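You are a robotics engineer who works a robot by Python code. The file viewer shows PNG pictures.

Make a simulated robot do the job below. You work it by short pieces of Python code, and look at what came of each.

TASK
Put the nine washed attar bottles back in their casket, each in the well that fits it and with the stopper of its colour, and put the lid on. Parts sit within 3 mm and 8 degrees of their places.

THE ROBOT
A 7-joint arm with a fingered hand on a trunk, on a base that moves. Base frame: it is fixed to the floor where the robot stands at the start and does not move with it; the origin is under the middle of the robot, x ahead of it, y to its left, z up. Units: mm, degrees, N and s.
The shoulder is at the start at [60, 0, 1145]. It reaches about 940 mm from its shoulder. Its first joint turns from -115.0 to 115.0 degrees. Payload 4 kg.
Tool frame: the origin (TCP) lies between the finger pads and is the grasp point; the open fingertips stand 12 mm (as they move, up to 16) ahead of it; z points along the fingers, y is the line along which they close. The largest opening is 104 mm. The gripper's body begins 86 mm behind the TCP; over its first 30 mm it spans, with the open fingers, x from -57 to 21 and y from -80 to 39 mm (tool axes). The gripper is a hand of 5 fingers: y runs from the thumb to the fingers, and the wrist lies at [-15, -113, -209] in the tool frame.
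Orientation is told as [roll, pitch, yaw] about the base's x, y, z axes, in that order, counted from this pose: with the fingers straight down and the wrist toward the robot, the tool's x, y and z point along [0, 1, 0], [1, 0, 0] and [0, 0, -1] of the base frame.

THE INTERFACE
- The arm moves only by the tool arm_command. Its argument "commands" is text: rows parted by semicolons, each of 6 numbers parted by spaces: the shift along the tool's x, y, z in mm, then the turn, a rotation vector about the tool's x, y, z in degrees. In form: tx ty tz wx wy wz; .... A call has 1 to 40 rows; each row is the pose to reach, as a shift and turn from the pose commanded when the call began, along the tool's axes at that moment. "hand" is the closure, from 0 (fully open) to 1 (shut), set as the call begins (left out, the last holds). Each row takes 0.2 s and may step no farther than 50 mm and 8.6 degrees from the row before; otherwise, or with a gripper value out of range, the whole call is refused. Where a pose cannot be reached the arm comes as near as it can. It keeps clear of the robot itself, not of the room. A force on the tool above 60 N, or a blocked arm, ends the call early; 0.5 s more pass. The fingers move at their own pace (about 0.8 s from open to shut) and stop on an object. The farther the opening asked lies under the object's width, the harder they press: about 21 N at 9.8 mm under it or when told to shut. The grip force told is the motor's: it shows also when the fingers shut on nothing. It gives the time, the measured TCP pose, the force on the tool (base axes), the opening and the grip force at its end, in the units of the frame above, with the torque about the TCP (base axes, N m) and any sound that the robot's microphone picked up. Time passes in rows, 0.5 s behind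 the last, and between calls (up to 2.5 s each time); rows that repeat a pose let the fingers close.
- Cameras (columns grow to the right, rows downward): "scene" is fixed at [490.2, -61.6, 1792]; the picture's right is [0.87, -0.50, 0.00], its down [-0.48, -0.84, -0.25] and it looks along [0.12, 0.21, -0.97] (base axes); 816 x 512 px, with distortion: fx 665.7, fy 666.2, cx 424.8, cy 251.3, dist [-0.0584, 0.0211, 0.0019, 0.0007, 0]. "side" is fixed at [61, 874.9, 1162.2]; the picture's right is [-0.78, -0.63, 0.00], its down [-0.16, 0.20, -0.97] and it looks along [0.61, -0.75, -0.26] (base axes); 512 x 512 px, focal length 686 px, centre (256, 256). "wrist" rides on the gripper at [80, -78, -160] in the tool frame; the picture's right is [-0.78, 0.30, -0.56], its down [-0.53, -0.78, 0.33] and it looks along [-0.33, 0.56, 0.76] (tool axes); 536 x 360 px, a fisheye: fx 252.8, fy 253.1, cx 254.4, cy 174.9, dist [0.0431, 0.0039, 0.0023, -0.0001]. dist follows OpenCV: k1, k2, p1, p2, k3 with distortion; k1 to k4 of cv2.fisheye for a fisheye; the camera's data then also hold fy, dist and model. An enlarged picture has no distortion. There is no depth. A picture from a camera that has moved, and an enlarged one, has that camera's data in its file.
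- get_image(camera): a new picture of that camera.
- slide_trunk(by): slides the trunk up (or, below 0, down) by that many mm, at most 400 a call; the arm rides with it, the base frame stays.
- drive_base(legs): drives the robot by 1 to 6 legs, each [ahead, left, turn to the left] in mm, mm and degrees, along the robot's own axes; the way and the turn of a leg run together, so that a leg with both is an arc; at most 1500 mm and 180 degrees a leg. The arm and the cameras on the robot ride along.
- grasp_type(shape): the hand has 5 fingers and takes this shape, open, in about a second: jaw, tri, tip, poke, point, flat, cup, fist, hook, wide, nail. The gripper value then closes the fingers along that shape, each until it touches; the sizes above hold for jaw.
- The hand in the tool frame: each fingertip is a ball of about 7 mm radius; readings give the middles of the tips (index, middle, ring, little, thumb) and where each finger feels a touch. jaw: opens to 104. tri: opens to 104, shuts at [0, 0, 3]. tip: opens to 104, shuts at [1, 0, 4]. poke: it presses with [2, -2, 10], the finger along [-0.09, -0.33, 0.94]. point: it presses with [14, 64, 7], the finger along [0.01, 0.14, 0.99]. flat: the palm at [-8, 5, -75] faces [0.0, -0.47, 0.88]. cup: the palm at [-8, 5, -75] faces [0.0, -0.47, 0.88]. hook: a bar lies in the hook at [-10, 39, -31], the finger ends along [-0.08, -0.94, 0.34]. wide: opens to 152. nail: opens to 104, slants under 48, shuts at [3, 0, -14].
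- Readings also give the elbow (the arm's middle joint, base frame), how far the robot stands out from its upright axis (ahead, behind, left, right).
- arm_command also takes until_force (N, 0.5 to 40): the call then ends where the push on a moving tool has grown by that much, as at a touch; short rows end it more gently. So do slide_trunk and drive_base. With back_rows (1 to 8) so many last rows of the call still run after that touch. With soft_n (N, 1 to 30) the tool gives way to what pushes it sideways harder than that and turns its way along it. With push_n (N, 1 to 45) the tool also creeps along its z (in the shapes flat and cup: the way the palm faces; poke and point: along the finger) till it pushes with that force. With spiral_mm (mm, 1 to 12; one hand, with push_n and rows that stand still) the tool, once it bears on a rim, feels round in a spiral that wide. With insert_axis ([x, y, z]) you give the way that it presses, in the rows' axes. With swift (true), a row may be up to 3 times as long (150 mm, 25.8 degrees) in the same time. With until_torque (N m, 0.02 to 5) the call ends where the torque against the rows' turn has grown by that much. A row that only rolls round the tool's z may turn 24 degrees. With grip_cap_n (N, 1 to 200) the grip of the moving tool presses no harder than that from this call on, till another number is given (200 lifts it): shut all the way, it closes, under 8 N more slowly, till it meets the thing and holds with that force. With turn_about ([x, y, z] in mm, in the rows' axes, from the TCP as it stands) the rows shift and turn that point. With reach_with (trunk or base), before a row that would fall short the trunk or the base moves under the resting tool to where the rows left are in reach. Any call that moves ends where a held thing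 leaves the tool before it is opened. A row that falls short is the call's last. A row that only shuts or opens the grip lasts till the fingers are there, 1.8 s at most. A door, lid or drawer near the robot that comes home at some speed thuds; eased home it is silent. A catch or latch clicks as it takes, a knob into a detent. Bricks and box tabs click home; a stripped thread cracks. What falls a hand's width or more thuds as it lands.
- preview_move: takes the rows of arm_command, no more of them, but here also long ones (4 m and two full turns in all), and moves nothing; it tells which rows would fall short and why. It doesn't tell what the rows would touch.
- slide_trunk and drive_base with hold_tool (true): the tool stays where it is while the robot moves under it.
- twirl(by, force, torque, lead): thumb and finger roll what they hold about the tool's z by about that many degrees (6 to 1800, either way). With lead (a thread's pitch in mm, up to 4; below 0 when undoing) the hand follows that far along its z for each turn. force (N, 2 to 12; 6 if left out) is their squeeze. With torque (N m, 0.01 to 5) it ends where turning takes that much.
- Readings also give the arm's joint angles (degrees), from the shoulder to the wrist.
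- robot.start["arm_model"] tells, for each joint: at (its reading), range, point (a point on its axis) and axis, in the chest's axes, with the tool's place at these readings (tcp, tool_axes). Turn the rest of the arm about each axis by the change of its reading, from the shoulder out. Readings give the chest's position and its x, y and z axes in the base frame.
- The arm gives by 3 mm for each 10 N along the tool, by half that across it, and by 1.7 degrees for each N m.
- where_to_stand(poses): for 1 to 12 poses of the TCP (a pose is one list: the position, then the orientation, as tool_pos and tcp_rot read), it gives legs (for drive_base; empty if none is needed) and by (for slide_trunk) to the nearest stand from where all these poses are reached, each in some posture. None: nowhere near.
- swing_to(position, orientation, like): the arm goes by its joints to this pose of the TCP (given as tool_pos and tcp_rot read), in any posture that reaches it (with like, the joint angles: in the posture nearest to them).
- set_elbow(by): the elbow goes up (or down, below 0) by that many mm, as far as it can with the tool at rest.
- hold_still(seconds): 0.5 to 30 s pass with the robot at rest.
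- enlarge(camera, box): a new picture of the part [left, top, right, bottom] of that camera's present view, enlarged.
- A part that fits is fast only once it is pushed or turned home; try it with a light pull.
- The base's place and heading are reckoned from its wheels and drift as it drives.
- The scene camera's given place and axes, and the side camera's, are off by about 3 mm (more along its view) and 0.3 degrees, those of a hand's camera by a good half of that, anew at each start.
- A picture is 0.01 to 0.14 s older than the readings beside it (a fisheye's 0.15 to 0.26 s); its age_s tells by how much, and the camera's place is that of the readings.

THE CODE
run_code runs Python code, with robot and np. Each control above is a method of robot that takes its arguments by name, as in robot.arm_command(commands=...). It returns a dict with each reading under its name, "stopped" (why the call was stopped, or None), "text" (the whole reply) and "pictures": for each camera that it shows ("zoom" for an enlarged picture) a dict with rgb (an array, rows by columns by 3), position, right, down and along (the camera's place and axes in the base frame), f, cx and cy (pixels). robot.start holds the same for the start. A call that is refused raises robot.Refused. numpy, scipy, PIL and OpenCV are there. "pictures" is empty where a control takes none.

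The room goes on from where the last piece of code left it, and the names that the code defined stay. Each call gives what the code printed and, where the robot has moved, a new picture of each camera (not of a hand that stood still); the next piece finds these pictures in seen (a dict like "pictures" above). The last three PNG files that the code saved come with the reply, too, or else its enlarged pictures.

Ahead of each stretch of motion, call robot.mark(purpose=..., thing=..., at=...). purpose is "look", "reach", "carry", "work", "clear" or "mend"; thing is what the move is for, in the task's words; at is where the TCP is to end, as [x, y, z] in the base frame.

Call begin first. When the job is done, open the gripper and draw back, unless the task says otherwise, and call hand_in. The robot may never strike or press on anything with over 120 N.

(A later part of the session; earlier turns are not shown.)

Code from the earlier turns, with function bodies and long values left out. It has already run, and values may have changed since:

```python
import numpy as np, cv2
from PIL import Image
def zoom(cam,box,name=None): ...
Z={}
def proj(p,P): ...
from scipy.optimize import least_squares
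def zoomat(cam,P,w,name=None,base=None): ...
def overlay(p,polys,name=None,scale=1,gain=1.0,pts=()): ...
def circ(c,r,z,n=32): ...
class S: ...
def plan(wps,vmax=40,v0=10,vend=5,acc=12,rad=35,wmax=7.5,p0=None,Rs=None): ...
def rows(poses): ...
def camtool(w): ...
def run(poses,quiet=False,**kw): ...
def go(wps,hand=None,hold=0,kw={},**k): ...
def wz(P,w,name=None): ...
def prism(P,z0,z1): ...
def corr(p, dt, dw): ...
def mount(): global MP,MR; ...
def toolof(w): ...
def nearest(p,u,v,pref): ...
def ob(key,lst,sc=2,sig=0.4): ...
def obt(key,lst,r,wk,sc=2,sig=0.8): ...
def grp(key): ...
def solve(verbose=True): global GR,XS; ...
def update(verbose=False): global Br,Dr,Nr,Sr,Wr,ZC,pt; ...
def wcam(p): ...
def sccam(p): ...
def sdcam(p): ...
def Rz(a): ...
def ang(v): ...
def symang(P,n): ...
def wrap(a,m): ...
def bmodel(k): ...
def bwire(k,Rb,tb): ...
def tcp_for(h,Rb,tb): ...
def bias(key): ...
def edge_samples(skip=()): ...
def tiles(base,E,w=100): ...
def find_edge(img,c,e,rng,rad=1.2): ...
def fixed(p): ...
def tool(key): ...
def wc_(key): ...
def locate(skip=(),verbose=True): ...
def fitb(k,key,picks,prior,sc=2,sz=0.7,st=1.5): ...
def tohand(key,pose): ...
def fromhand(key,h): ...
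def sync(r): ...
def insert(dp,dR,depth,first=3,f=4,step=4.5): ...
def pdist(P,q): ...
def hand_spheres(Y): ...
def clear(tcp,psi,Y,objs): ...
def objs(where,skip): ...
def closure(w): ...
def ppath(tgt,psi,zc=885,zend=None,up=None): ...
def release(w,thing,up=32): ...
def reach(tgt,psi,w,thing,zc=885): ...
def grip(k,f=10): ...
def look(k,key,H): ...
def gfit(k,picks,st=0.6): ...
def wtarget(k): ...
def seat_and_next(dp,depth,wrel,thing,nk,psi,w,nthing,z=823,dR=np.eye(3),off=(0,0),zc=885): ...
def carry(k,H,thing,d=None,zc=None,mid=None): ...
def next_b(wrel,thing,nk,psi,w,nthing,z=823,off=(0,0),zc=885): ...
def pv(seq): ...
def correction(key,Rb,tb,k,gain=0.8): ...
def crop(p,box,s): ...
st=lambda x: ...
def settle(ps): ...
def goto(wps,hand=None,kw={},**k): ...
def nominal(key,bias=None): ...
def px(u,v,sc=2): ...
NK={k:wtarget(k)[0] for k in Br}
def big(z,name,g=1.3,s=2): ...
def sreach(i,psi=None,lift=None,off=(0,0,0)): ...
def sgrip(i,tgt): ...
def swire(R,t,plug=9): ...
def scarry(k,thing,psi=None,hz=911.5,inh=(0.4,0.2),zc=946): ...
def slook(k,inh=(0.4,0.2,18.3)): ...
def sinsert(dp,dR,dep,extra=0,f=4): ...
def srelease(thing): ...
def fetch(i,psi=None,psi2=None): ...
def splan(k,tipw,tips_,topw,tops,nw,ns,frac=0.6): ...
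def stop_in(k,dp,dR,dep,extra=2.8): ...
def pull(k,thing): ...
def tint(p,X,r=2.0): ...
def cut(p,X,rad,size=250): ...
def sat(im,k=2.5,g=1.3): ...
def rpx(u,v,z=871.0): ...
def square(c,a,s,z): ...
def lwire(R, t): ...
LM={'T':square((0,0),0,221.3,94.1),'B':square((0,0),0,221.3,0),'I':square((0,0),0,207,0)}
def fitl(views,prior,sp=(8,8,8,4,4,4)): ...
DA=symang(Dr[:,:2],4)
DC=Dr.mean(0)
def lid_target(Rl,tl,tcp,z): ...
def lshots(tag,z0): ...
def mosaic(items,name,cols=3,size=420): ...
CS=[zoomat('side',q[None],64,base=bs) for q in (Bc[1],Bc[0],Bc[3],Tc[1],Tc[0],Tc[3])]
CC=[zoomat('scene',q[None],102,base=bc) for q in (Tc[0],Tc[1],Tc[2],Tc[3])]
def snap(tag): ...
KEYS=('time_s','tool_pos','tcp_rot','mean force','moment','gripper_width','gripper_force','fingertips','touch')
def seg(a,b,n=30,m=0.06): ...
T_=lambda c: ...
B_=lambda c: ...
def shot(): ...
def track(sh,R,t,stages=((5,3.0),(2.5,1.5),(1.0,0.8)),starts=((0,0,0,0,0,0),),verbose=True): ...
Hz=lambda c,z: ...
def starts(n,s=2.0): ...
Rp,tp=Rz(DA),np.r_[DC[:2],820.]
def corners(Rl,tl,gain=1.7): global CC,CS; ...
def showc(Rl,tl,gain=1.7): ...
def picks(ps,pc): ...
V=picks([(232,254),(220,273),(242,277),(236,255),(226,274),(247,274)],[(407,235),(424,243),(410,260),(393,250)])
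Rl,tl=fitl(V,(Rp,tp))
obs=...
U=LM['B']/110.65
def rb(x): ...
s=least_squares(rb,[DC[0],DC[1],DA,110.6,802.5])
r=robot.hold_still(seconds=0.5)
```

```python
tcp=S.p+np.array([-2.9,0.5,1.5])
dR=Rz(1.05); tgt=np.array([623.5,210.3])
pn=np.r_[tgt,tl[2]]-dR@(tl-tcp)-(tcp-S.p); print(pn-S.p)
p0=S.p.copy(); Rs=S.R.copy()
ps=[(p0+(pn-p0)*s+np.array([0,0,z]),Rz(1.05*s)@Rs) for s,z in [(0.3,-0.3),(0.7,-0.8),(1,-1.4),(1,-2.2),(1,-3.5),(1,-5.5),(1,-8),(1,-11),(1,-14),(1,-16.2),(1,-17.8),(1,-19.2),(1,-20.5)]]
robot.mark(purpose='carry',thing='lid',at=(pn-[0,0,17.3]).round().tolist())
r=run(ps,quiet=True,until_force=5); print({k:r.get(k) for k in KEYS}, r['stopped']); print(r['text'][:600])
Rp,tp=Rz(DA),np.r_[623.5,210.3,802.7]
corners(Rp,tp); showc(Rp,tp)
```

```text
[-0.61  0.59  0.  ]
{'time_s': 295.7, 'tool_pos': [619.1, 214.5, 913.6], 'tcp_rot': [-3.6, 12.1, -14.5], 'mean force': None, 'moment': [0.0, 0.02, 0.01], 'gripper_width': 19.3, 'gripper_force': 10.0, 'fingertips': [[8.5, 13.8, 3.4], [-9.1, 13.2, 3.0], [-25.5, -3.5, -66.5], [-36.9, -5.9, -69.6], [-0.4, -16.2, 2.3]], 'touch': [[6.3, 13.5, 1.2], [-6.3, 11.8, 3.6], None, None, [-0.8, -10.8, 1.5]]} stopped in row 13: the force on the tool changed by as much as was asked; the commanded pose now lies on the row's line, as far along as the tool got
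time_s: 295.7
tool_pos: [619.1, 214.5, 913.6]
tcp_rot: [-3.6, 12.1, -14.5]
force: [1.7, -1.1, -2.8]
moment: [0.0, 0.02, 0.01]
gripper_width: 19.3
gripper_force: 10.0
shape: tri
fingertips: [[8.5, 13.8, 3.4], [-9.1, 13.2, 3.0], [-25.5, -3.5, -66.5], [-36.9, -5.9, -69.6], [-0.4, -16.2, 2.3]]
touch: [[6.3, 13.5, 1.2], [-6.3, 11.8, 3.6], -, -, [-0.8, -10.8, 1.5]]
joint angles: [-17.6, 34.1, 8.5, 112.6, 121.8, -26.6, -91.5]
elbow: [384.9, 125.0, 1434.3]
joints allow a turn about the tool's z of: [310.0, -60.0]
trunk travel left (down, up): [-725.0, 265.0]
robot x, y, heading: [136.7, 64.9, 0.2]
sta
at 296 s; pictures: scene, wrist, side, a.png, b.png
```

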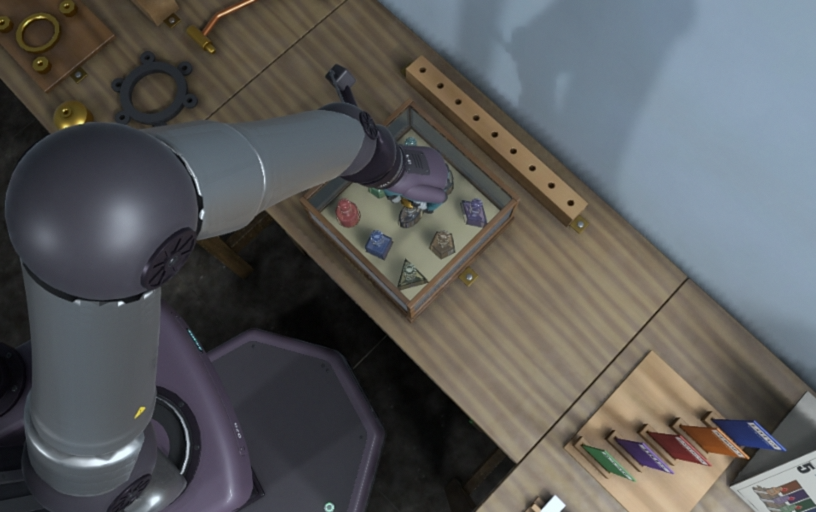

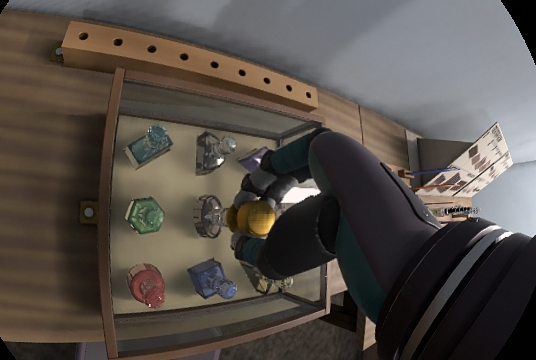

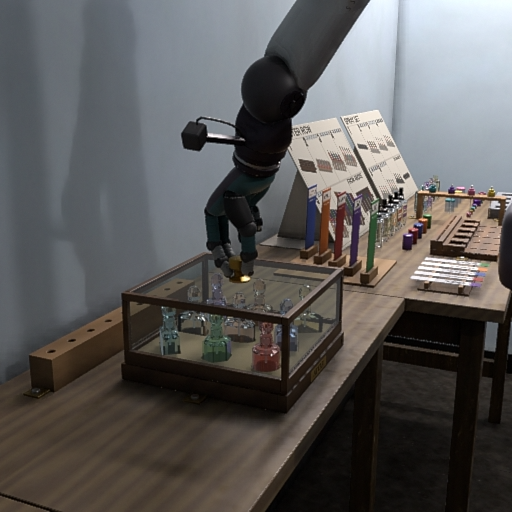

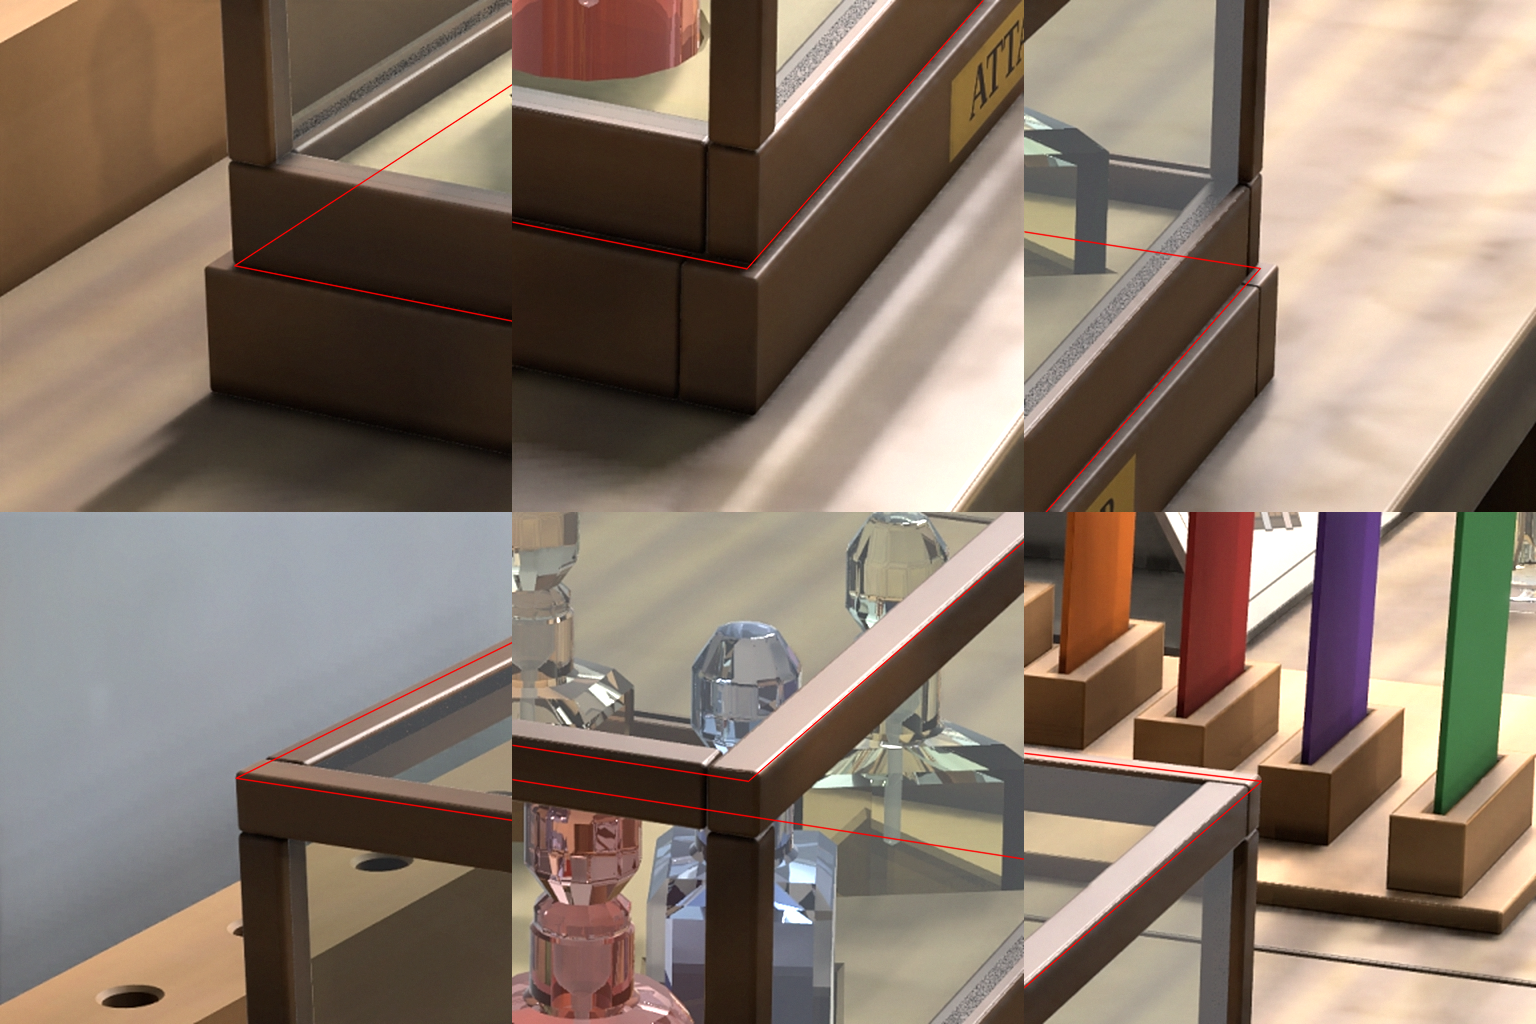

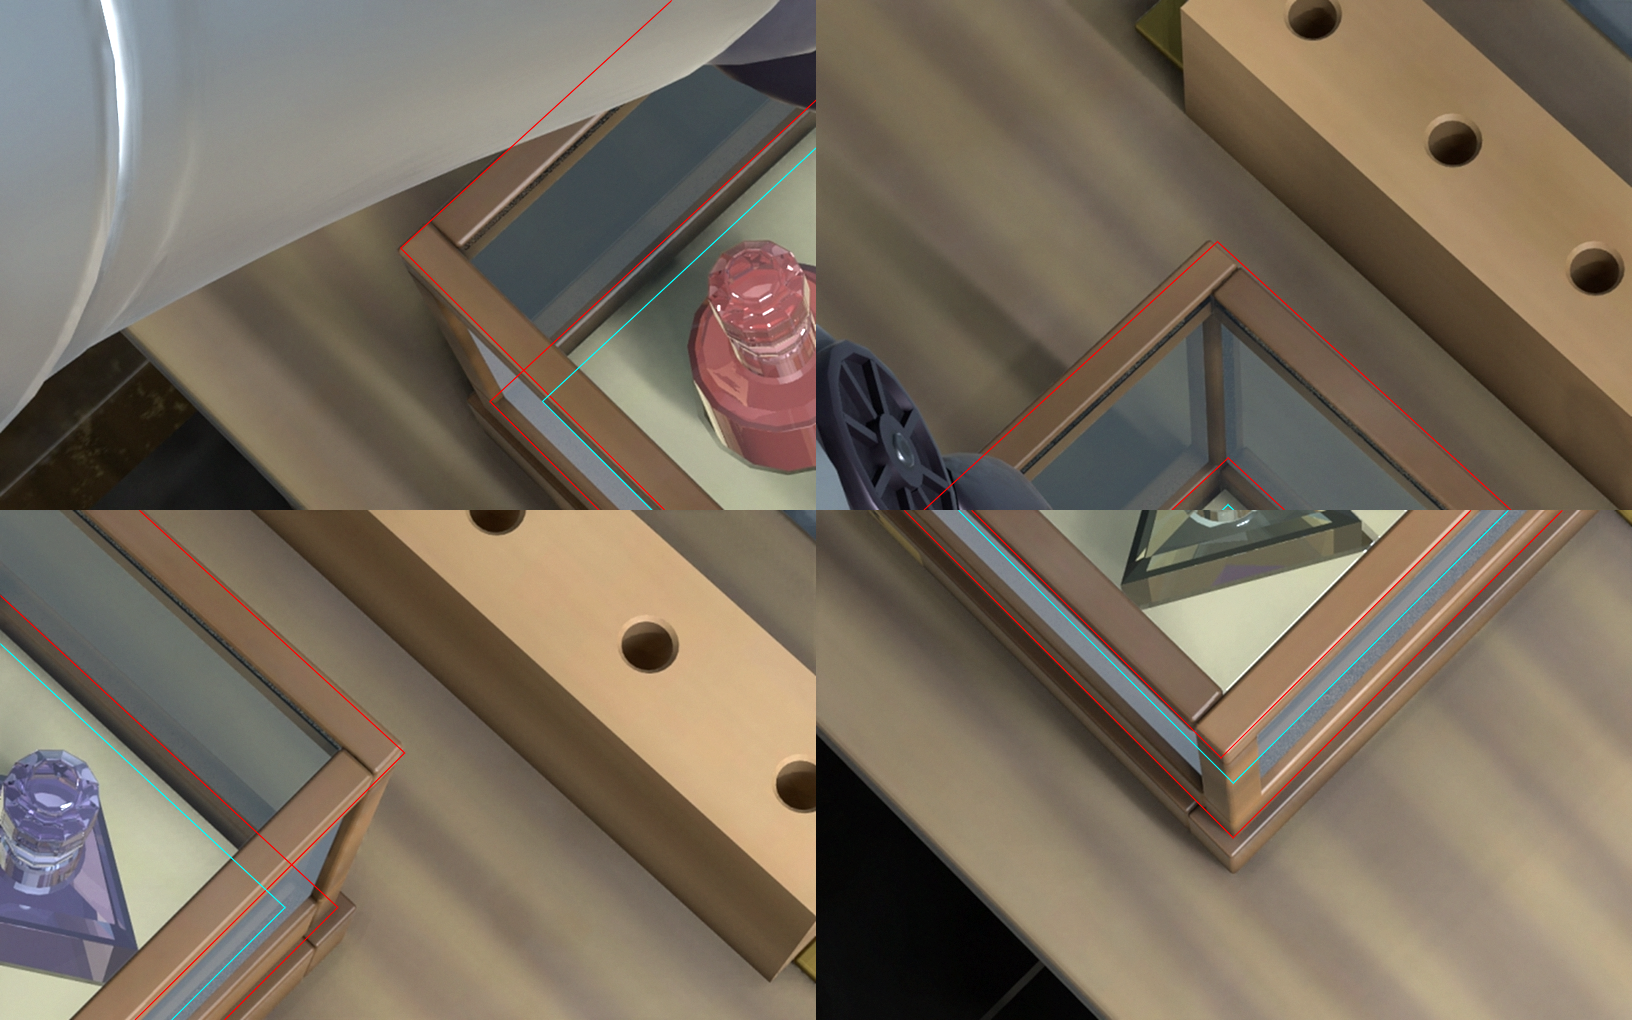

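```python
S.p[2]=913.2
robot.mark(purpose='work',thing='lid',at=(S.p-[0,0,3]).round().tolist())
p0=S.p.copy()
ps=[(p0+np.array([0,0,-z]),S.R.copy()) for z in (1,2,3,4,4.8,4.8,4.8)]
r=run(ps,quiet=True,until_force=12); print({k:r.get(k) for k in KEYS}, r['force'], r['stopped']); print([l for l in r['text'].split('\n') if 'sound' in l or 'heard' in l], list(r.keys()))
corners(Rp,tp); showc(Rp,tp)
```

```text
{'time_s': 297.5, 'tool_pos': [620.4, 213.6, 914.4], 'tcp_rot': [-3.5, 11.6, -14.4], 'mean force': [-0.19, 0.16, 6.42], 'moment': [-0.01, -0.1, 0.04], 'gripper_width': 19.7, 'gripper_force': 10.6, 'fingertips': [[8.5, 13.8, 3.4], [-9.8, 14.4, 3.6], [-25.5, -3.5, -66.5], [-36.9, -5.9, -69.6], [-0.7, -16.8, 2.1]], 'touch': [[5.8, 13.5, 7.3], [-6.2, 10.8, 4.4], None, None, [-1.3, -11.6, 1.3]]} [-0.1, 1.0, 6.2] None
[] ['stopped', 'text', 'time_s', 'tool_pos', 'tcp_rot', 'force', 'mean force', 'moment', 'gripper_width', 'gripper_force', 'shape', 'fingertips', 'touch', 'joint angles', 'elbow', "joints allow a turn about the tool's z of", 'trunk travel left (down, up)', 'robot x, y, heading', 'stands out', 'chest position', 'chest axes', 'pictures', 'cmd']
at 298 s; pictures: scene, wrist, side, a.png, b.png
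```

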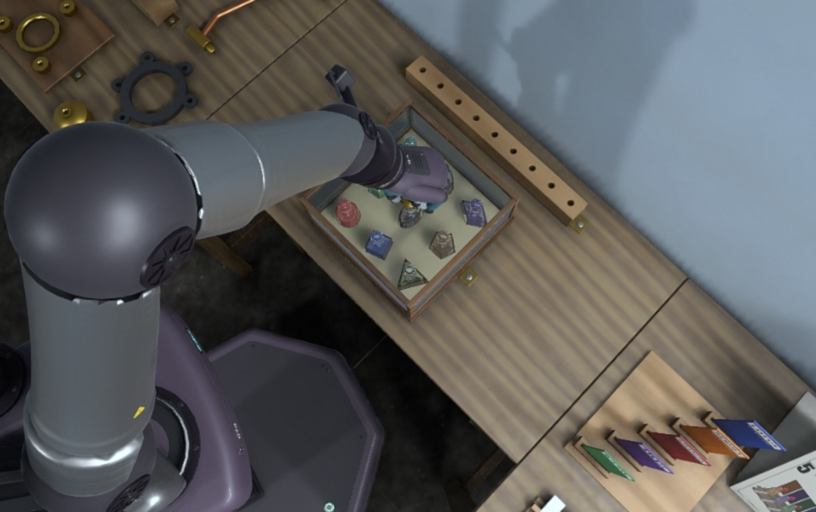

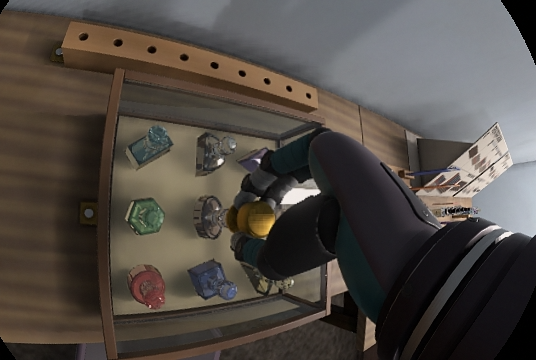

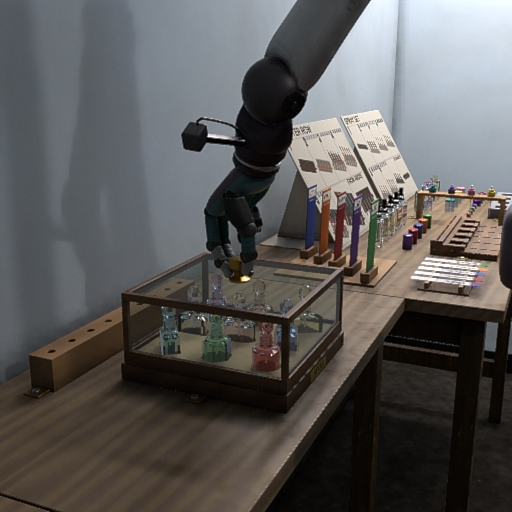

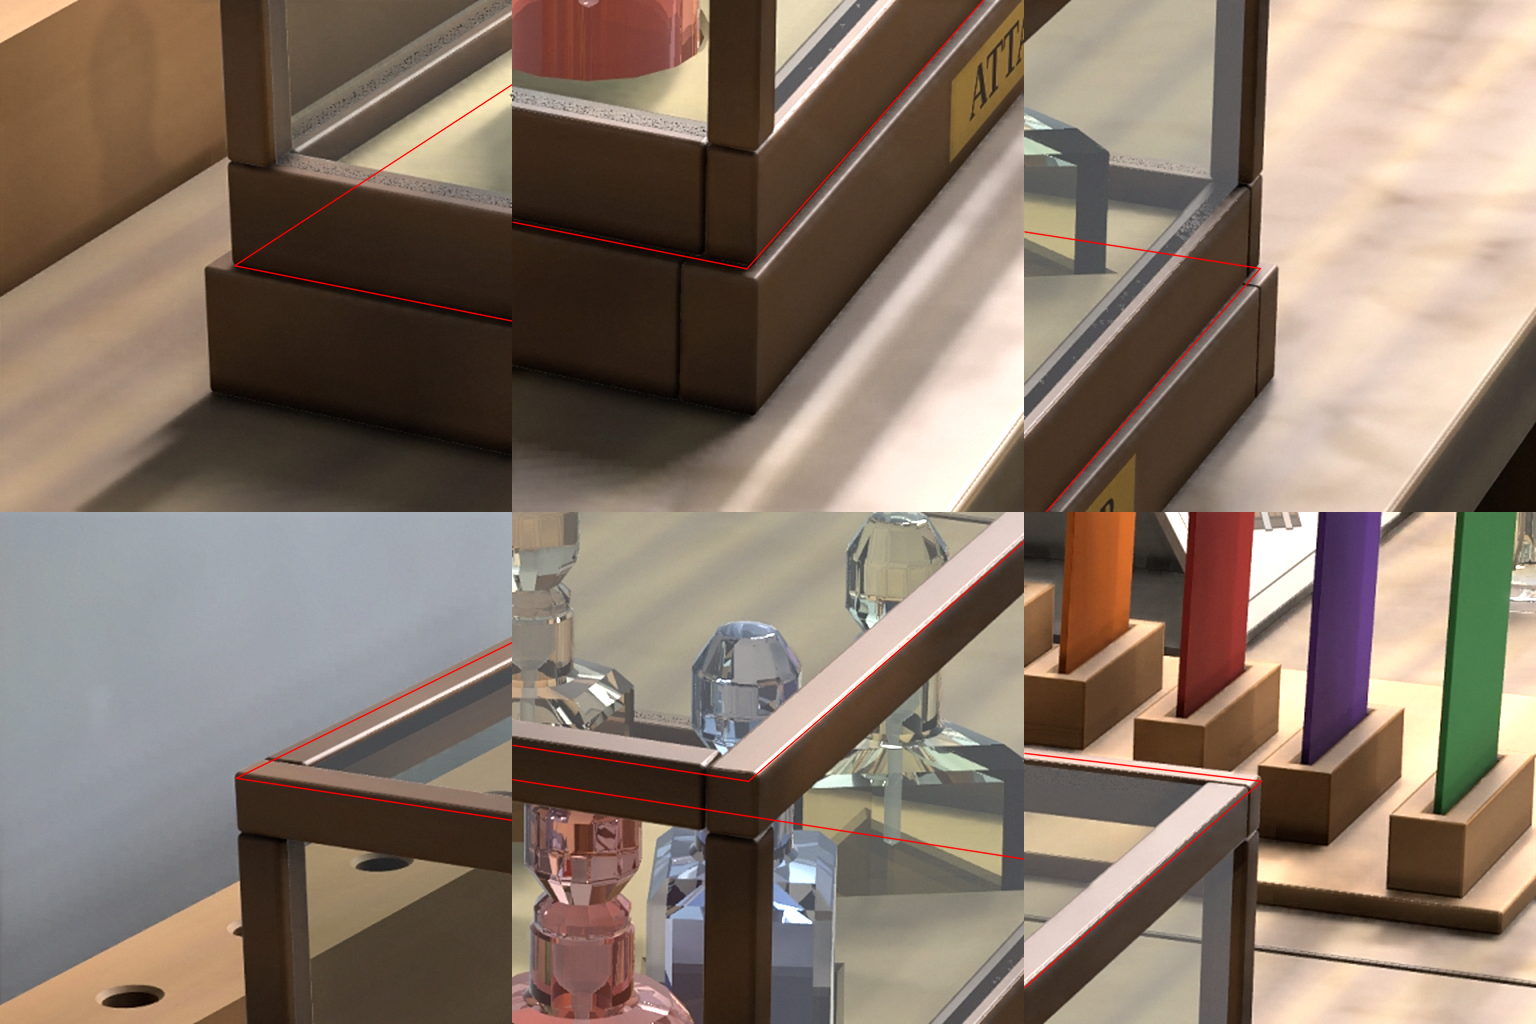

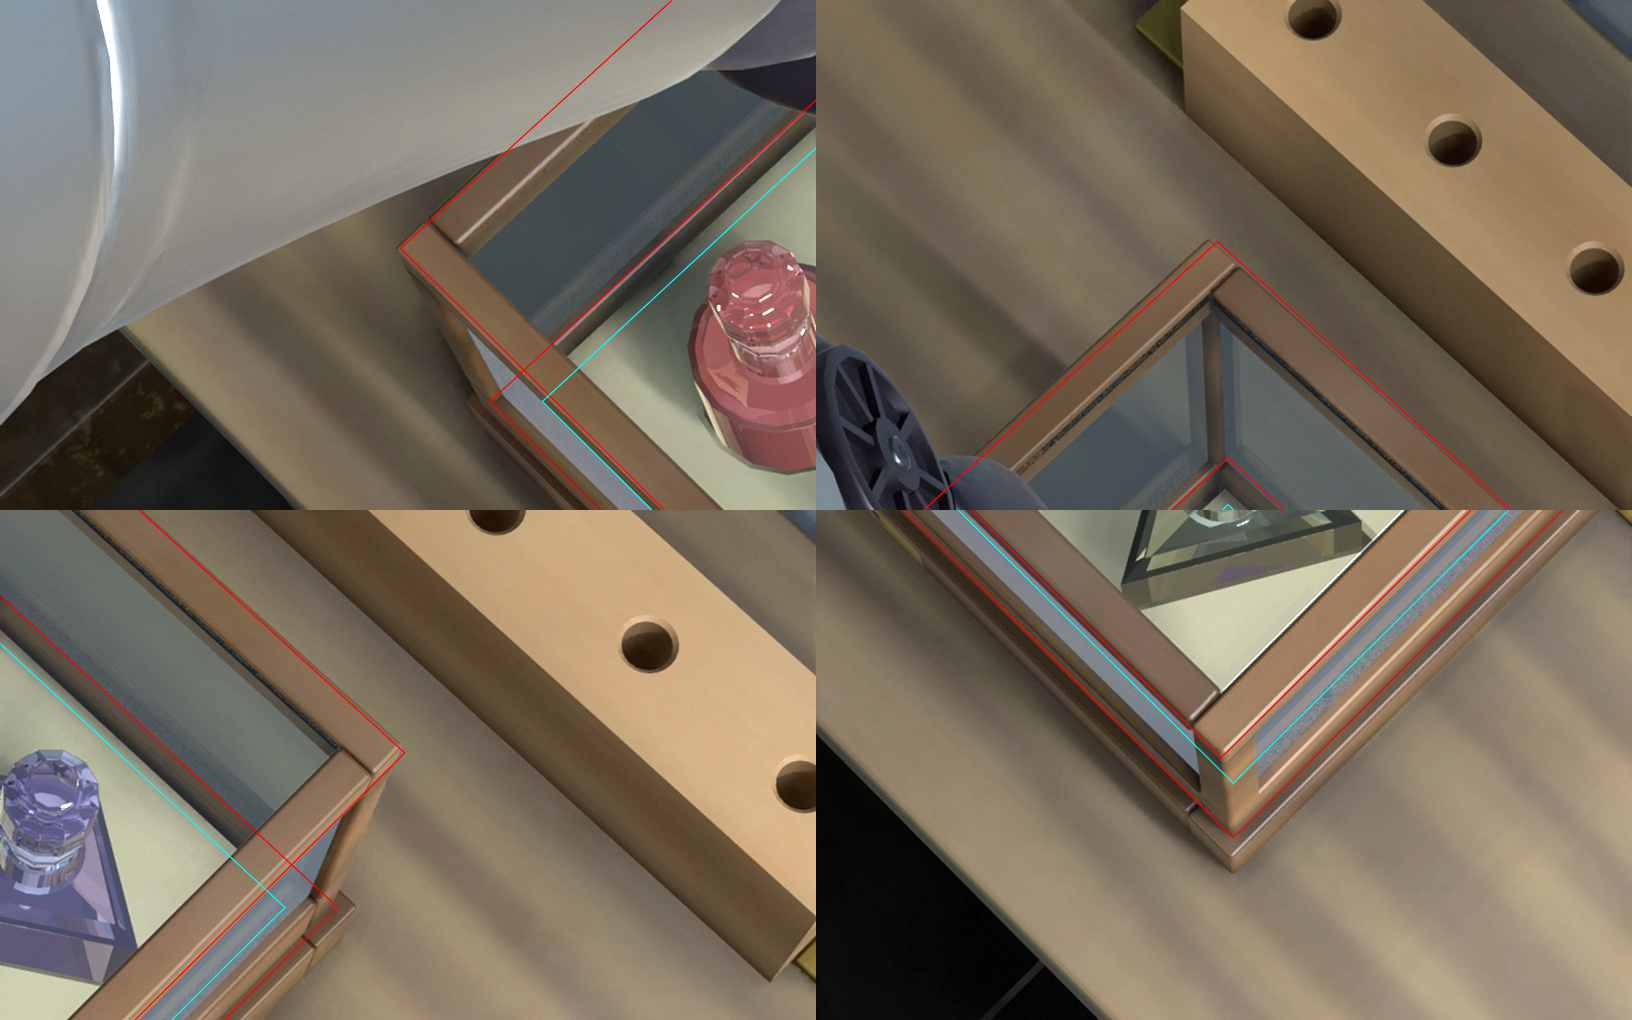

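```python
V=picks([(233,264),(244,262),(235,267),(235,261),(246,261),(236,265)],[(397,246),(394,239),(400,235),(406,246)])
Rl,tl=fitl(V,(Rp,tp)); print('off',tl-np.r_[DC[:2],0]); print(LM['B']@Rl.T+tl)
Bc=LM['B']@Rl.T+tl
bs=robot.get_image(camera='side')['pictures']['side']
ims=[]
for q in (Bc[1],(Bc[0]+Bc[1])/2,Bc[0],(Bc[0]+Bc[3])/2,Bc[3]):
    z=zoomat('side',q[None],40,base=bs); ims.append((255*(z['rgb']/255.)**0.5).astype(np.uint8))
mosaic(ims,'a',size=512)
z=zoom('wrist',[60,40,380,360]); Image.fromarray((255*(z['rgb']/255.)**0.7).astype(np.uint8)).resize((1072,1072)).save('b.png')
```

```text
lid [622.78 211.09 803.5 ] [0.2  0.15 0.33] res [ 0.33 -0.05 -0.48 -0.1  -0.19 -0.2   0.33  0.15 -0.51 -0.18 -0.18  0.15 -0.21  0.54 -0.25 -0.1  -0.06  0.27 -0.02 -0.16]
off [ -0.53   0.64 803.5 ]
[[486.73 288.4  804.13]
 [700.09 347.14 803.79]
 [758.83 133.78 802.88]
 [545.47  75.04 803.22]]
at 298 s; pictures: a.png, b.png
```

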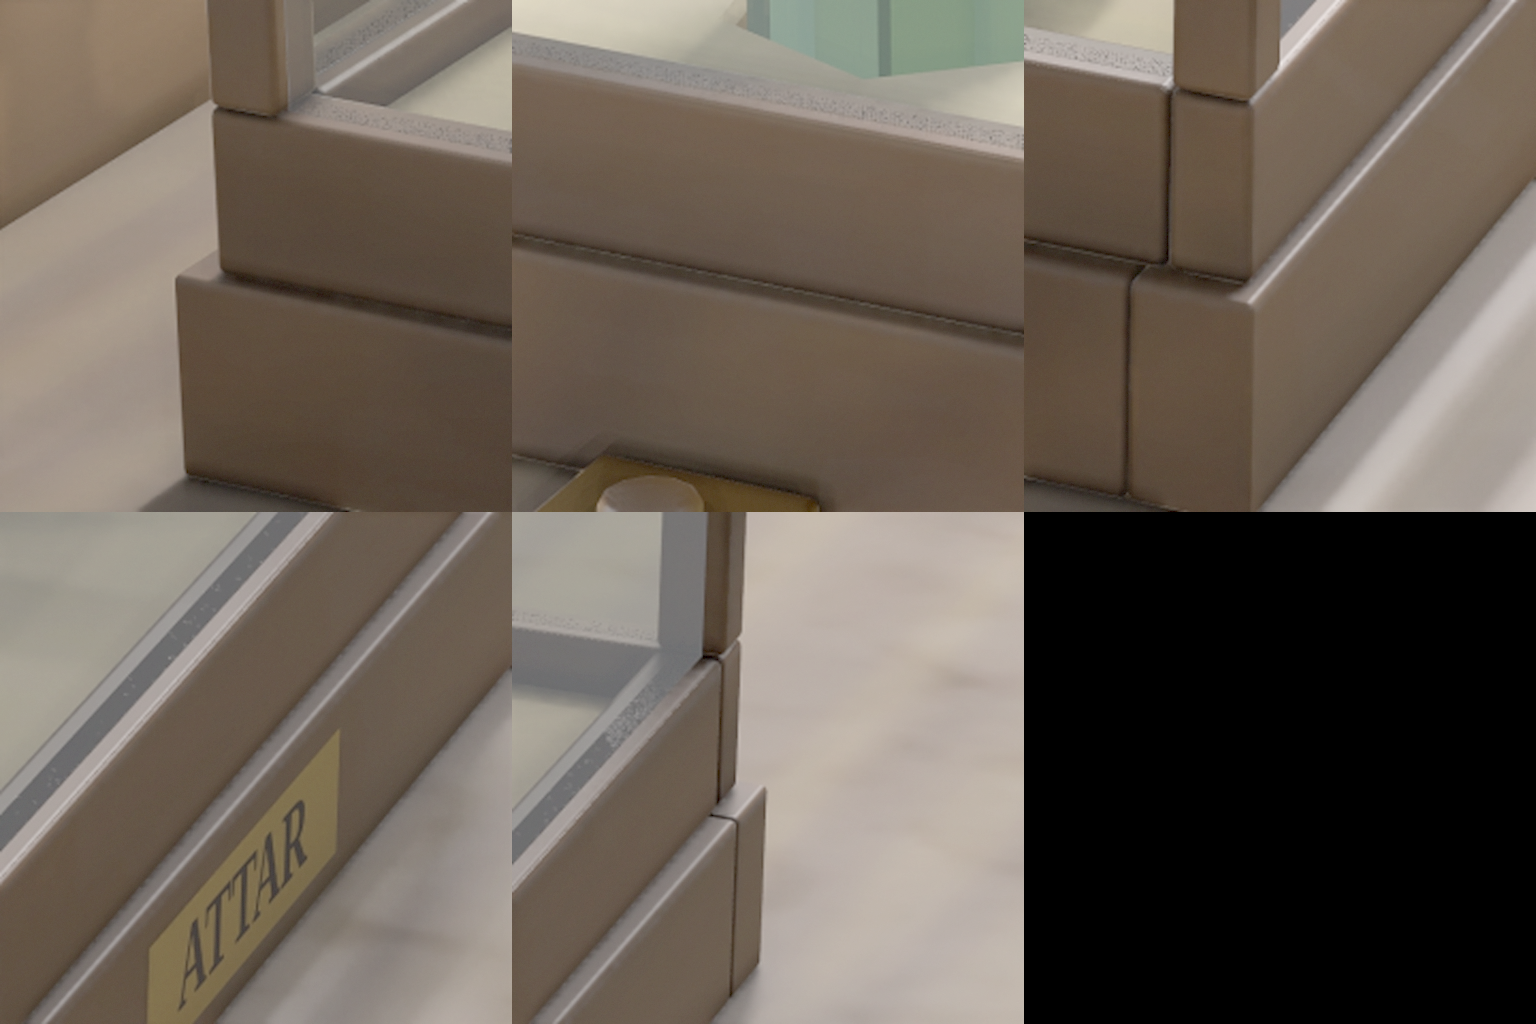

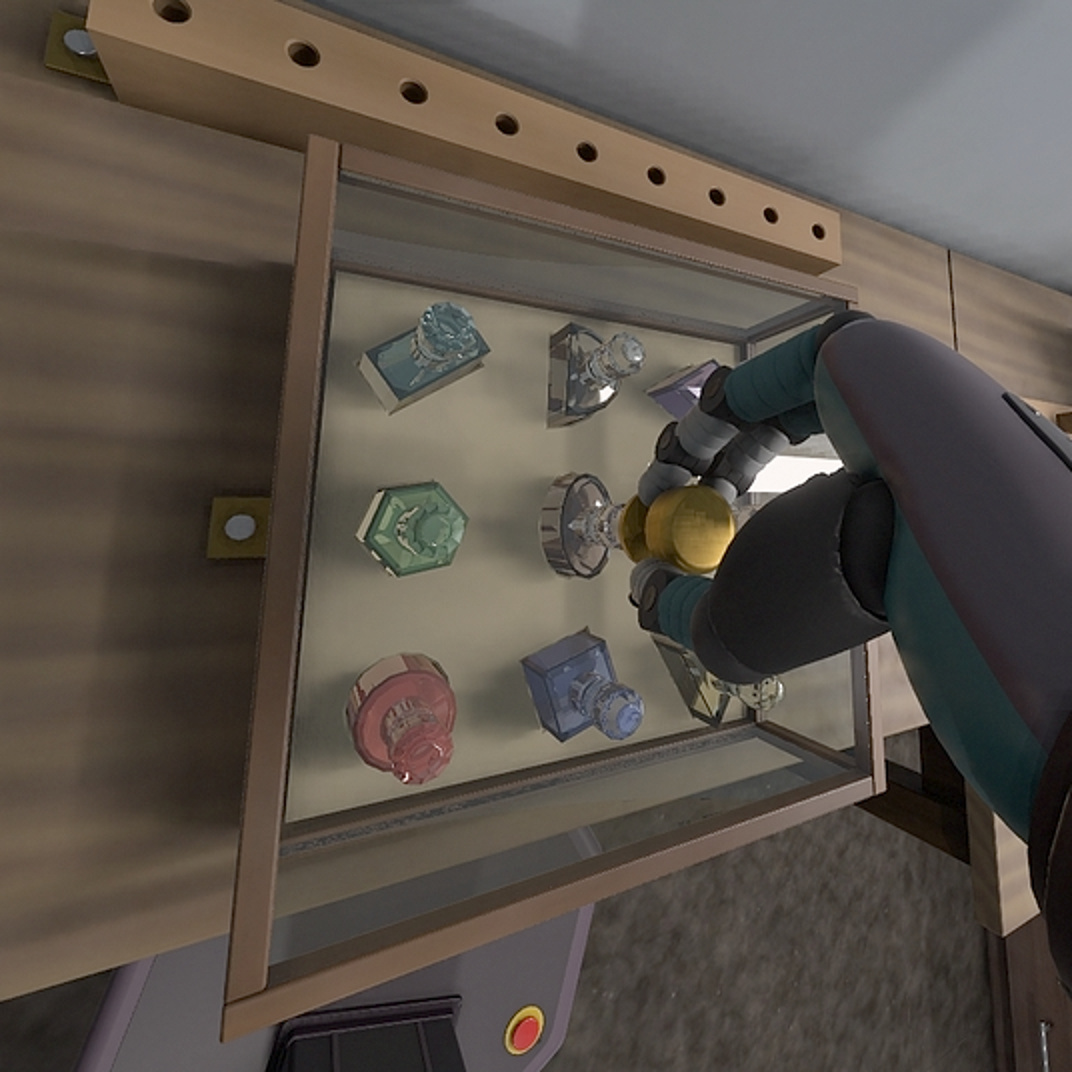

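```python
p0=S.p.copy(); Rs=S.R.copy()
end=np.array([490,175,1040.])
pre=[(p0+np.array([0,0,z]),Rs.copy()) for z in (2.5,4.5,8,16)]
ps=pre+plan([(p0+[0,0,65],Rs),(end,[0,5,-10])],p0=pre[-1][0],Rs=Rs,v0=14,vend=6,acc=10,vmax=38)
t=robot.preview_move(commands=rows(ps))['text']; print(t); assert 'every row is in reach' in t
for p,R in ps: print(p)
robot.mark(purpose='clear',thing='lid',at=end.tolist())
r=run(ps,hand=closure(50),grip_cap_n=200); print(r['joint angles'])
```

```text
every row is in reach
fingertips at the last pose, as now bent (base frame): [[502.0, 182.0, 1037.0], [500.0, 163.0, 1037.0], [486.0, 150.0, 1107.0], [482.0, 138.0, 1111.0], [471.0, 177.0, 1040.0]]
[621.54 213.05 910.9 ]
[621.54 213.05 912.9 ]
[621.54 213.05 916.4 ]
[621.54 213.05 924.4 ]
[621.54 213.05 936.2 ]
[620.77 212.83 956.38]
[605.77 208.49 979.66]
[578.84 200.7  995.02]
[ 551.17  192.7  1009.03]
[ 524.95  185.11 1022.3 ]
[ 506.02  179.63 1031.89]
[ 494.37  176.26 1037.79]
[ 490.  175. 1040.]
cmd [ 490.  175. 1040.] [  0.   5. -10.] n 13
   {'stopped': None, 'time_s': 301.3, 'tool_pos': [488.3, 174.2, 1040.8], 'tcp_rot': [0.0, 4.9, -9.9], 'force': [0.1, -0.4, 0.5], 'moment': [0.0, 0.0, -0.04], 'gripper_width': 50.3, 'gripper_force': 0.0, 'fingertips': [[8.5, 31.8, 3.1], [-9.2, 31.6, 3.9], [-25.5, -7.3, -55.9], [-36.5, -8.1, -61.8], [0.2, -33.6, 2.8]], "joints allow a turn about the tool's z of": [310.0, -10.0]}
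[-9.5, -6.9, 19.2, 138.3, 140.8, -28.0, -109.2]
at 301 s; pictures: scene, wrist, side
```

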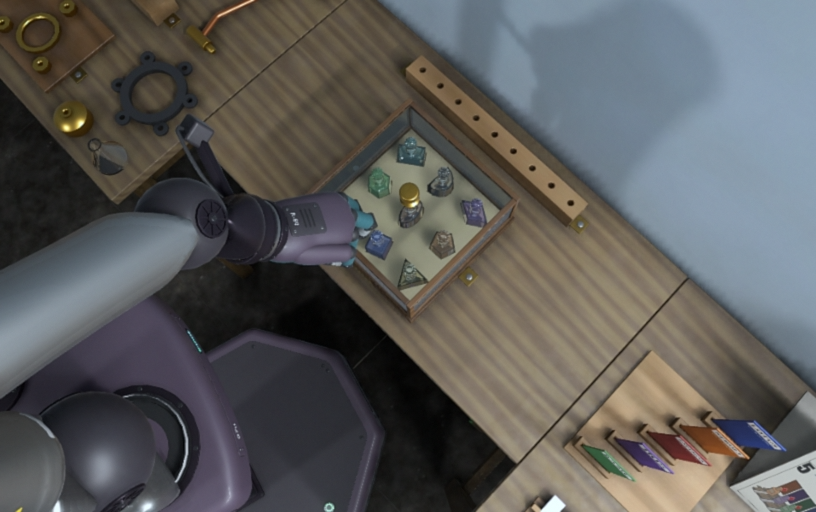

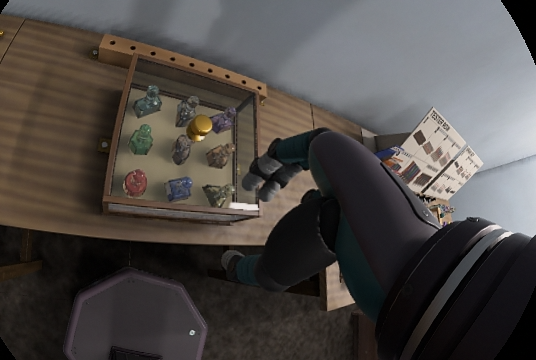

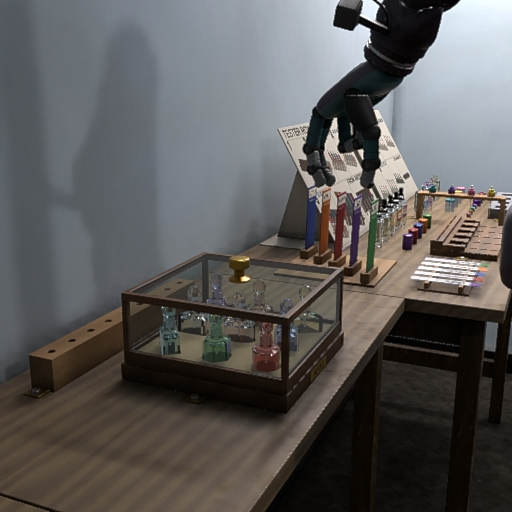

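```python
Z['fs']=zoomat('side',np.array([[623,210,850.]]),240)
Z['fc']=zoomat('scene',np.array([[623,210,850.]]),340)
Z['fw']=zoom('wrist',[90,50,270,230])
rings=[(circ(v,7,852.8),(255,255,0)) for v in NK.values()]+[(circ(v,3,879),(0,255,255)) for v in NK.values()]
overlay(sdcam(Z['fs']),lwire(Rp,tp)[:2]+rings,'a',2.4,gain=1.6)
overlay(sccam(Z['fc']),[],'b',1.8,gain=1.5)
overlay(wcam(Z['fw']),[],'c',2,gain=1.5);
```

```text
at 301 s; pictures: a.png, b.png, c.png
```

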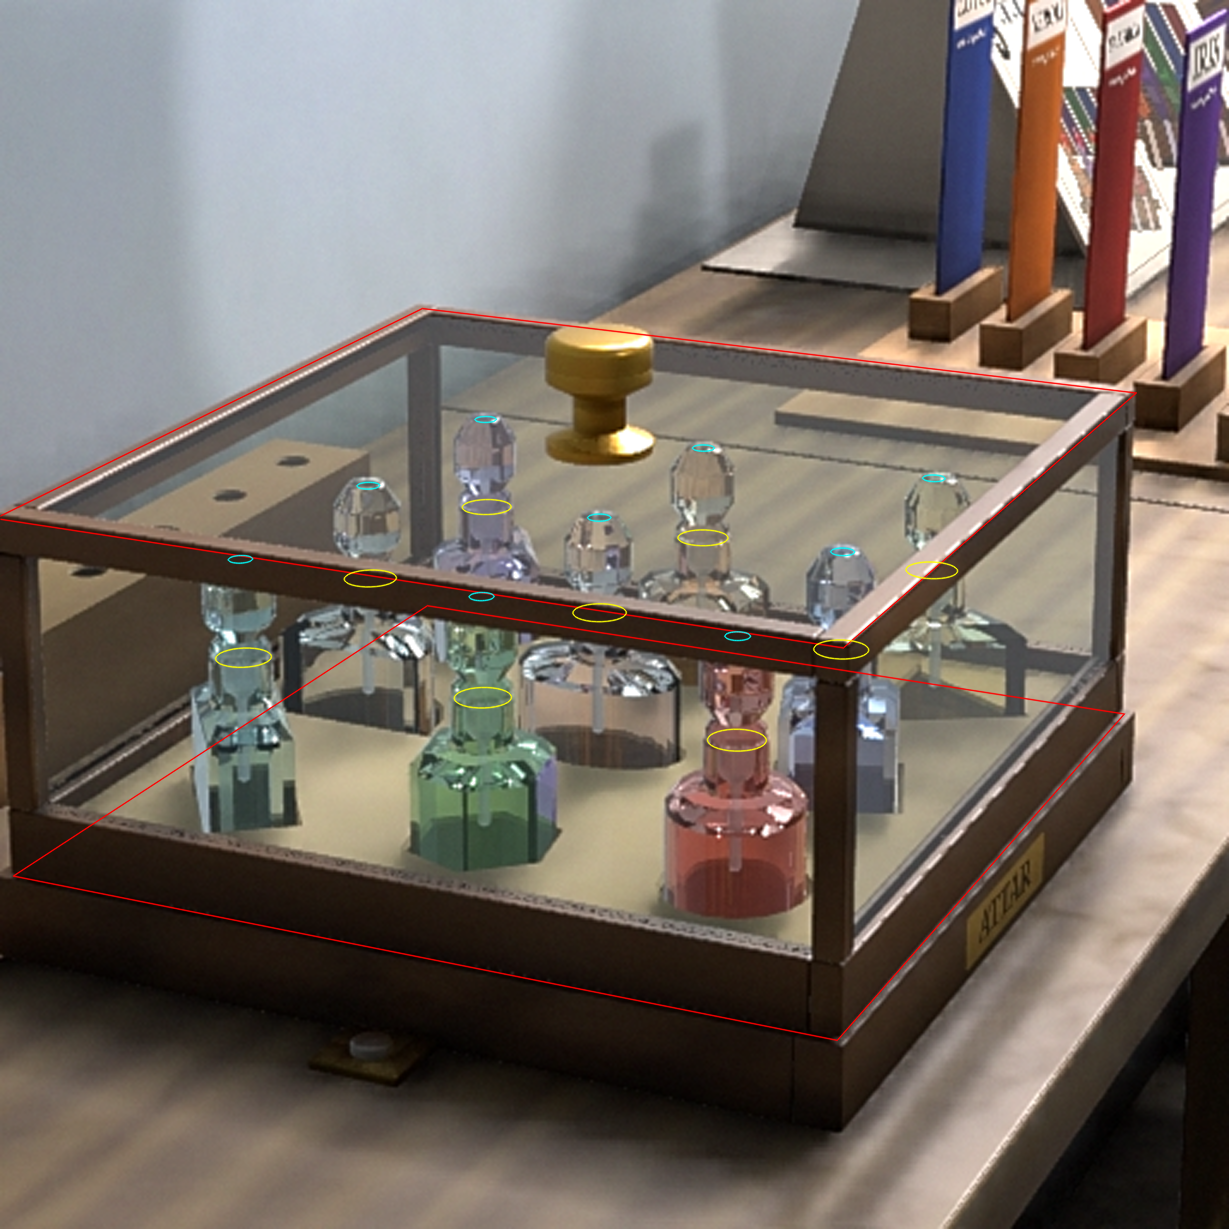

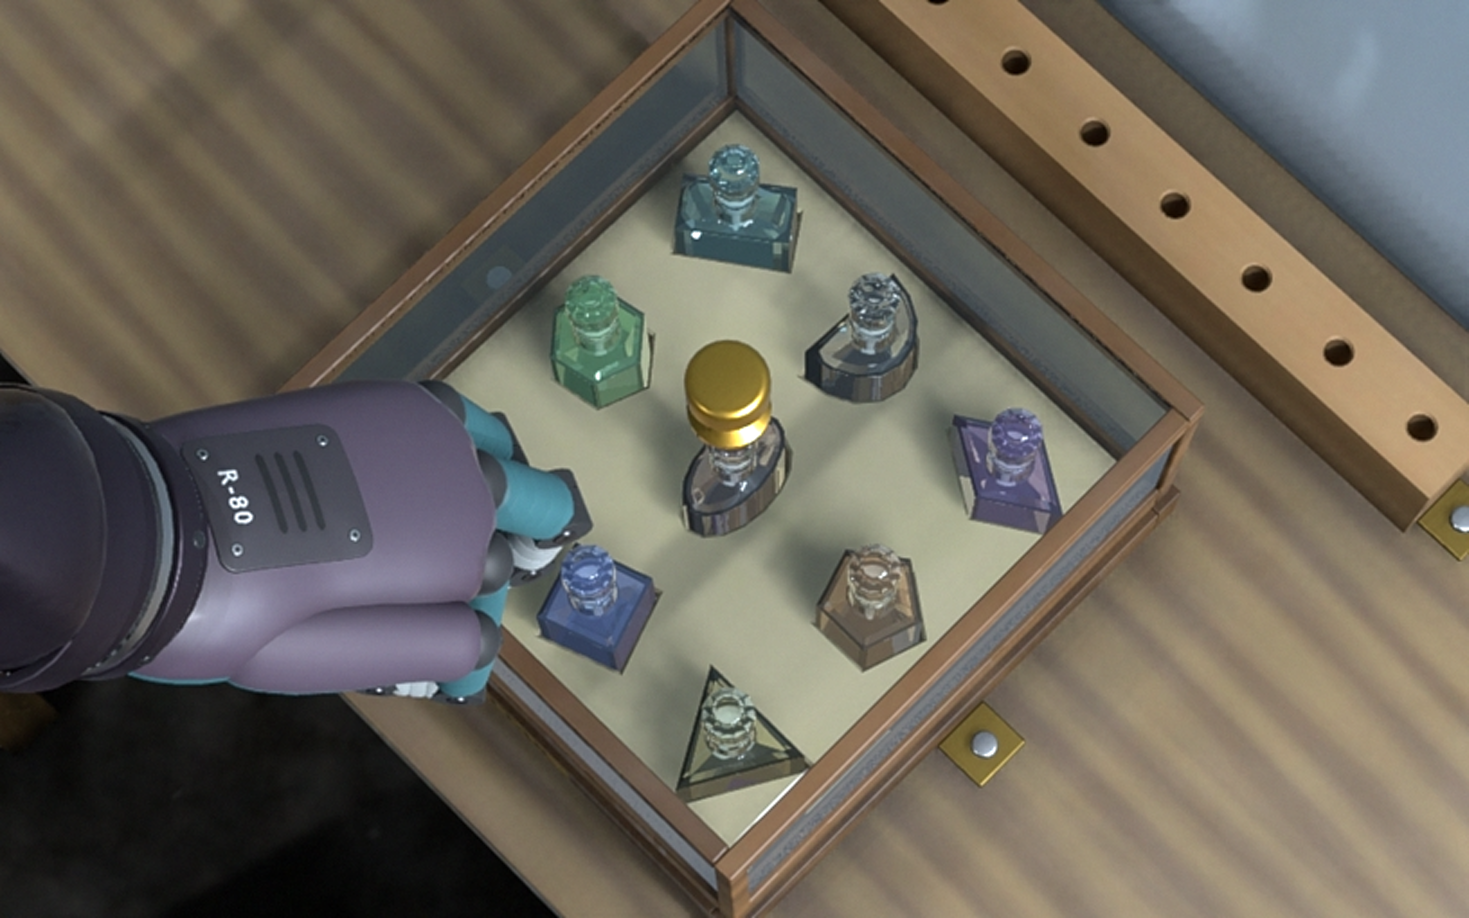

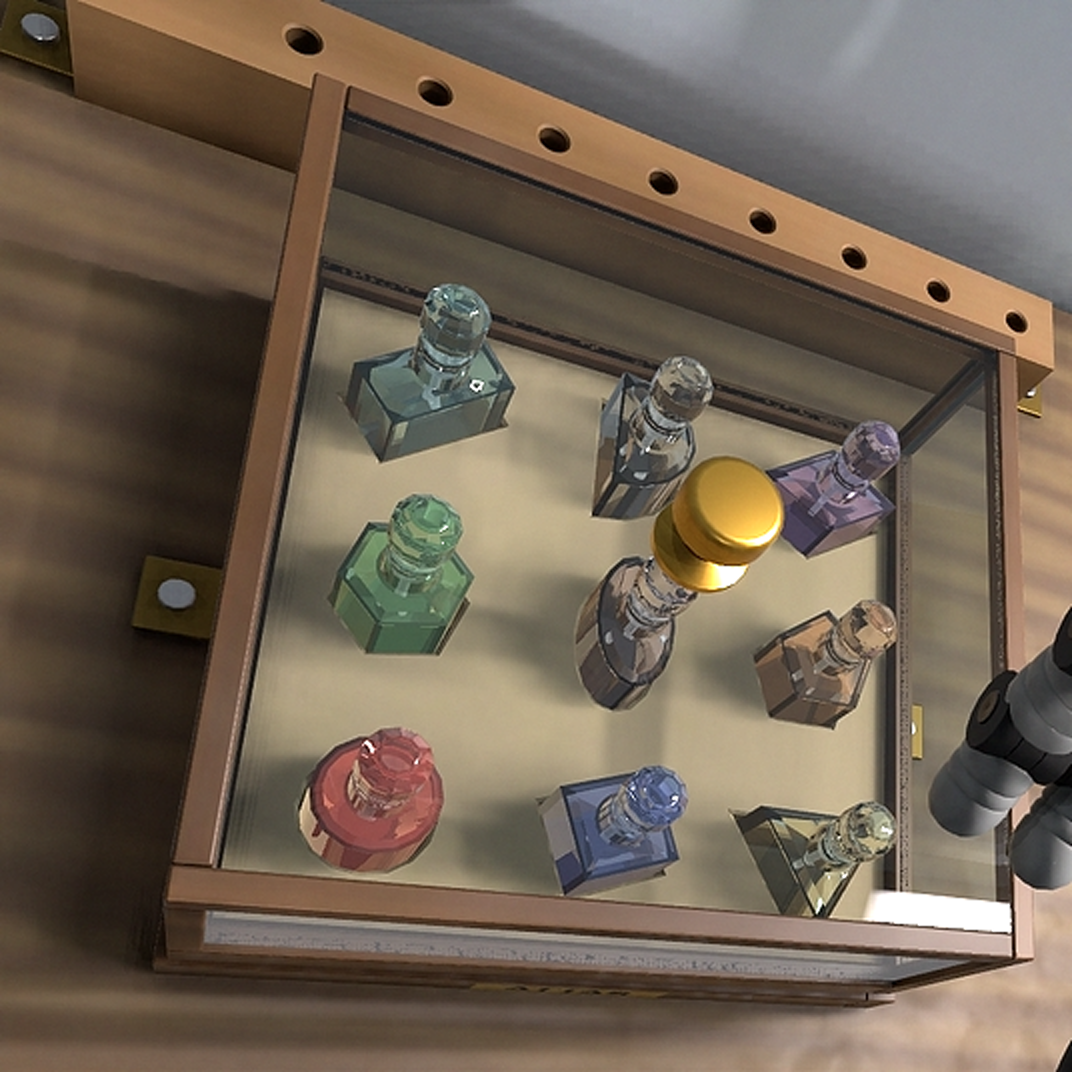

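Request:
hand_in()

```text
Handed in.
```

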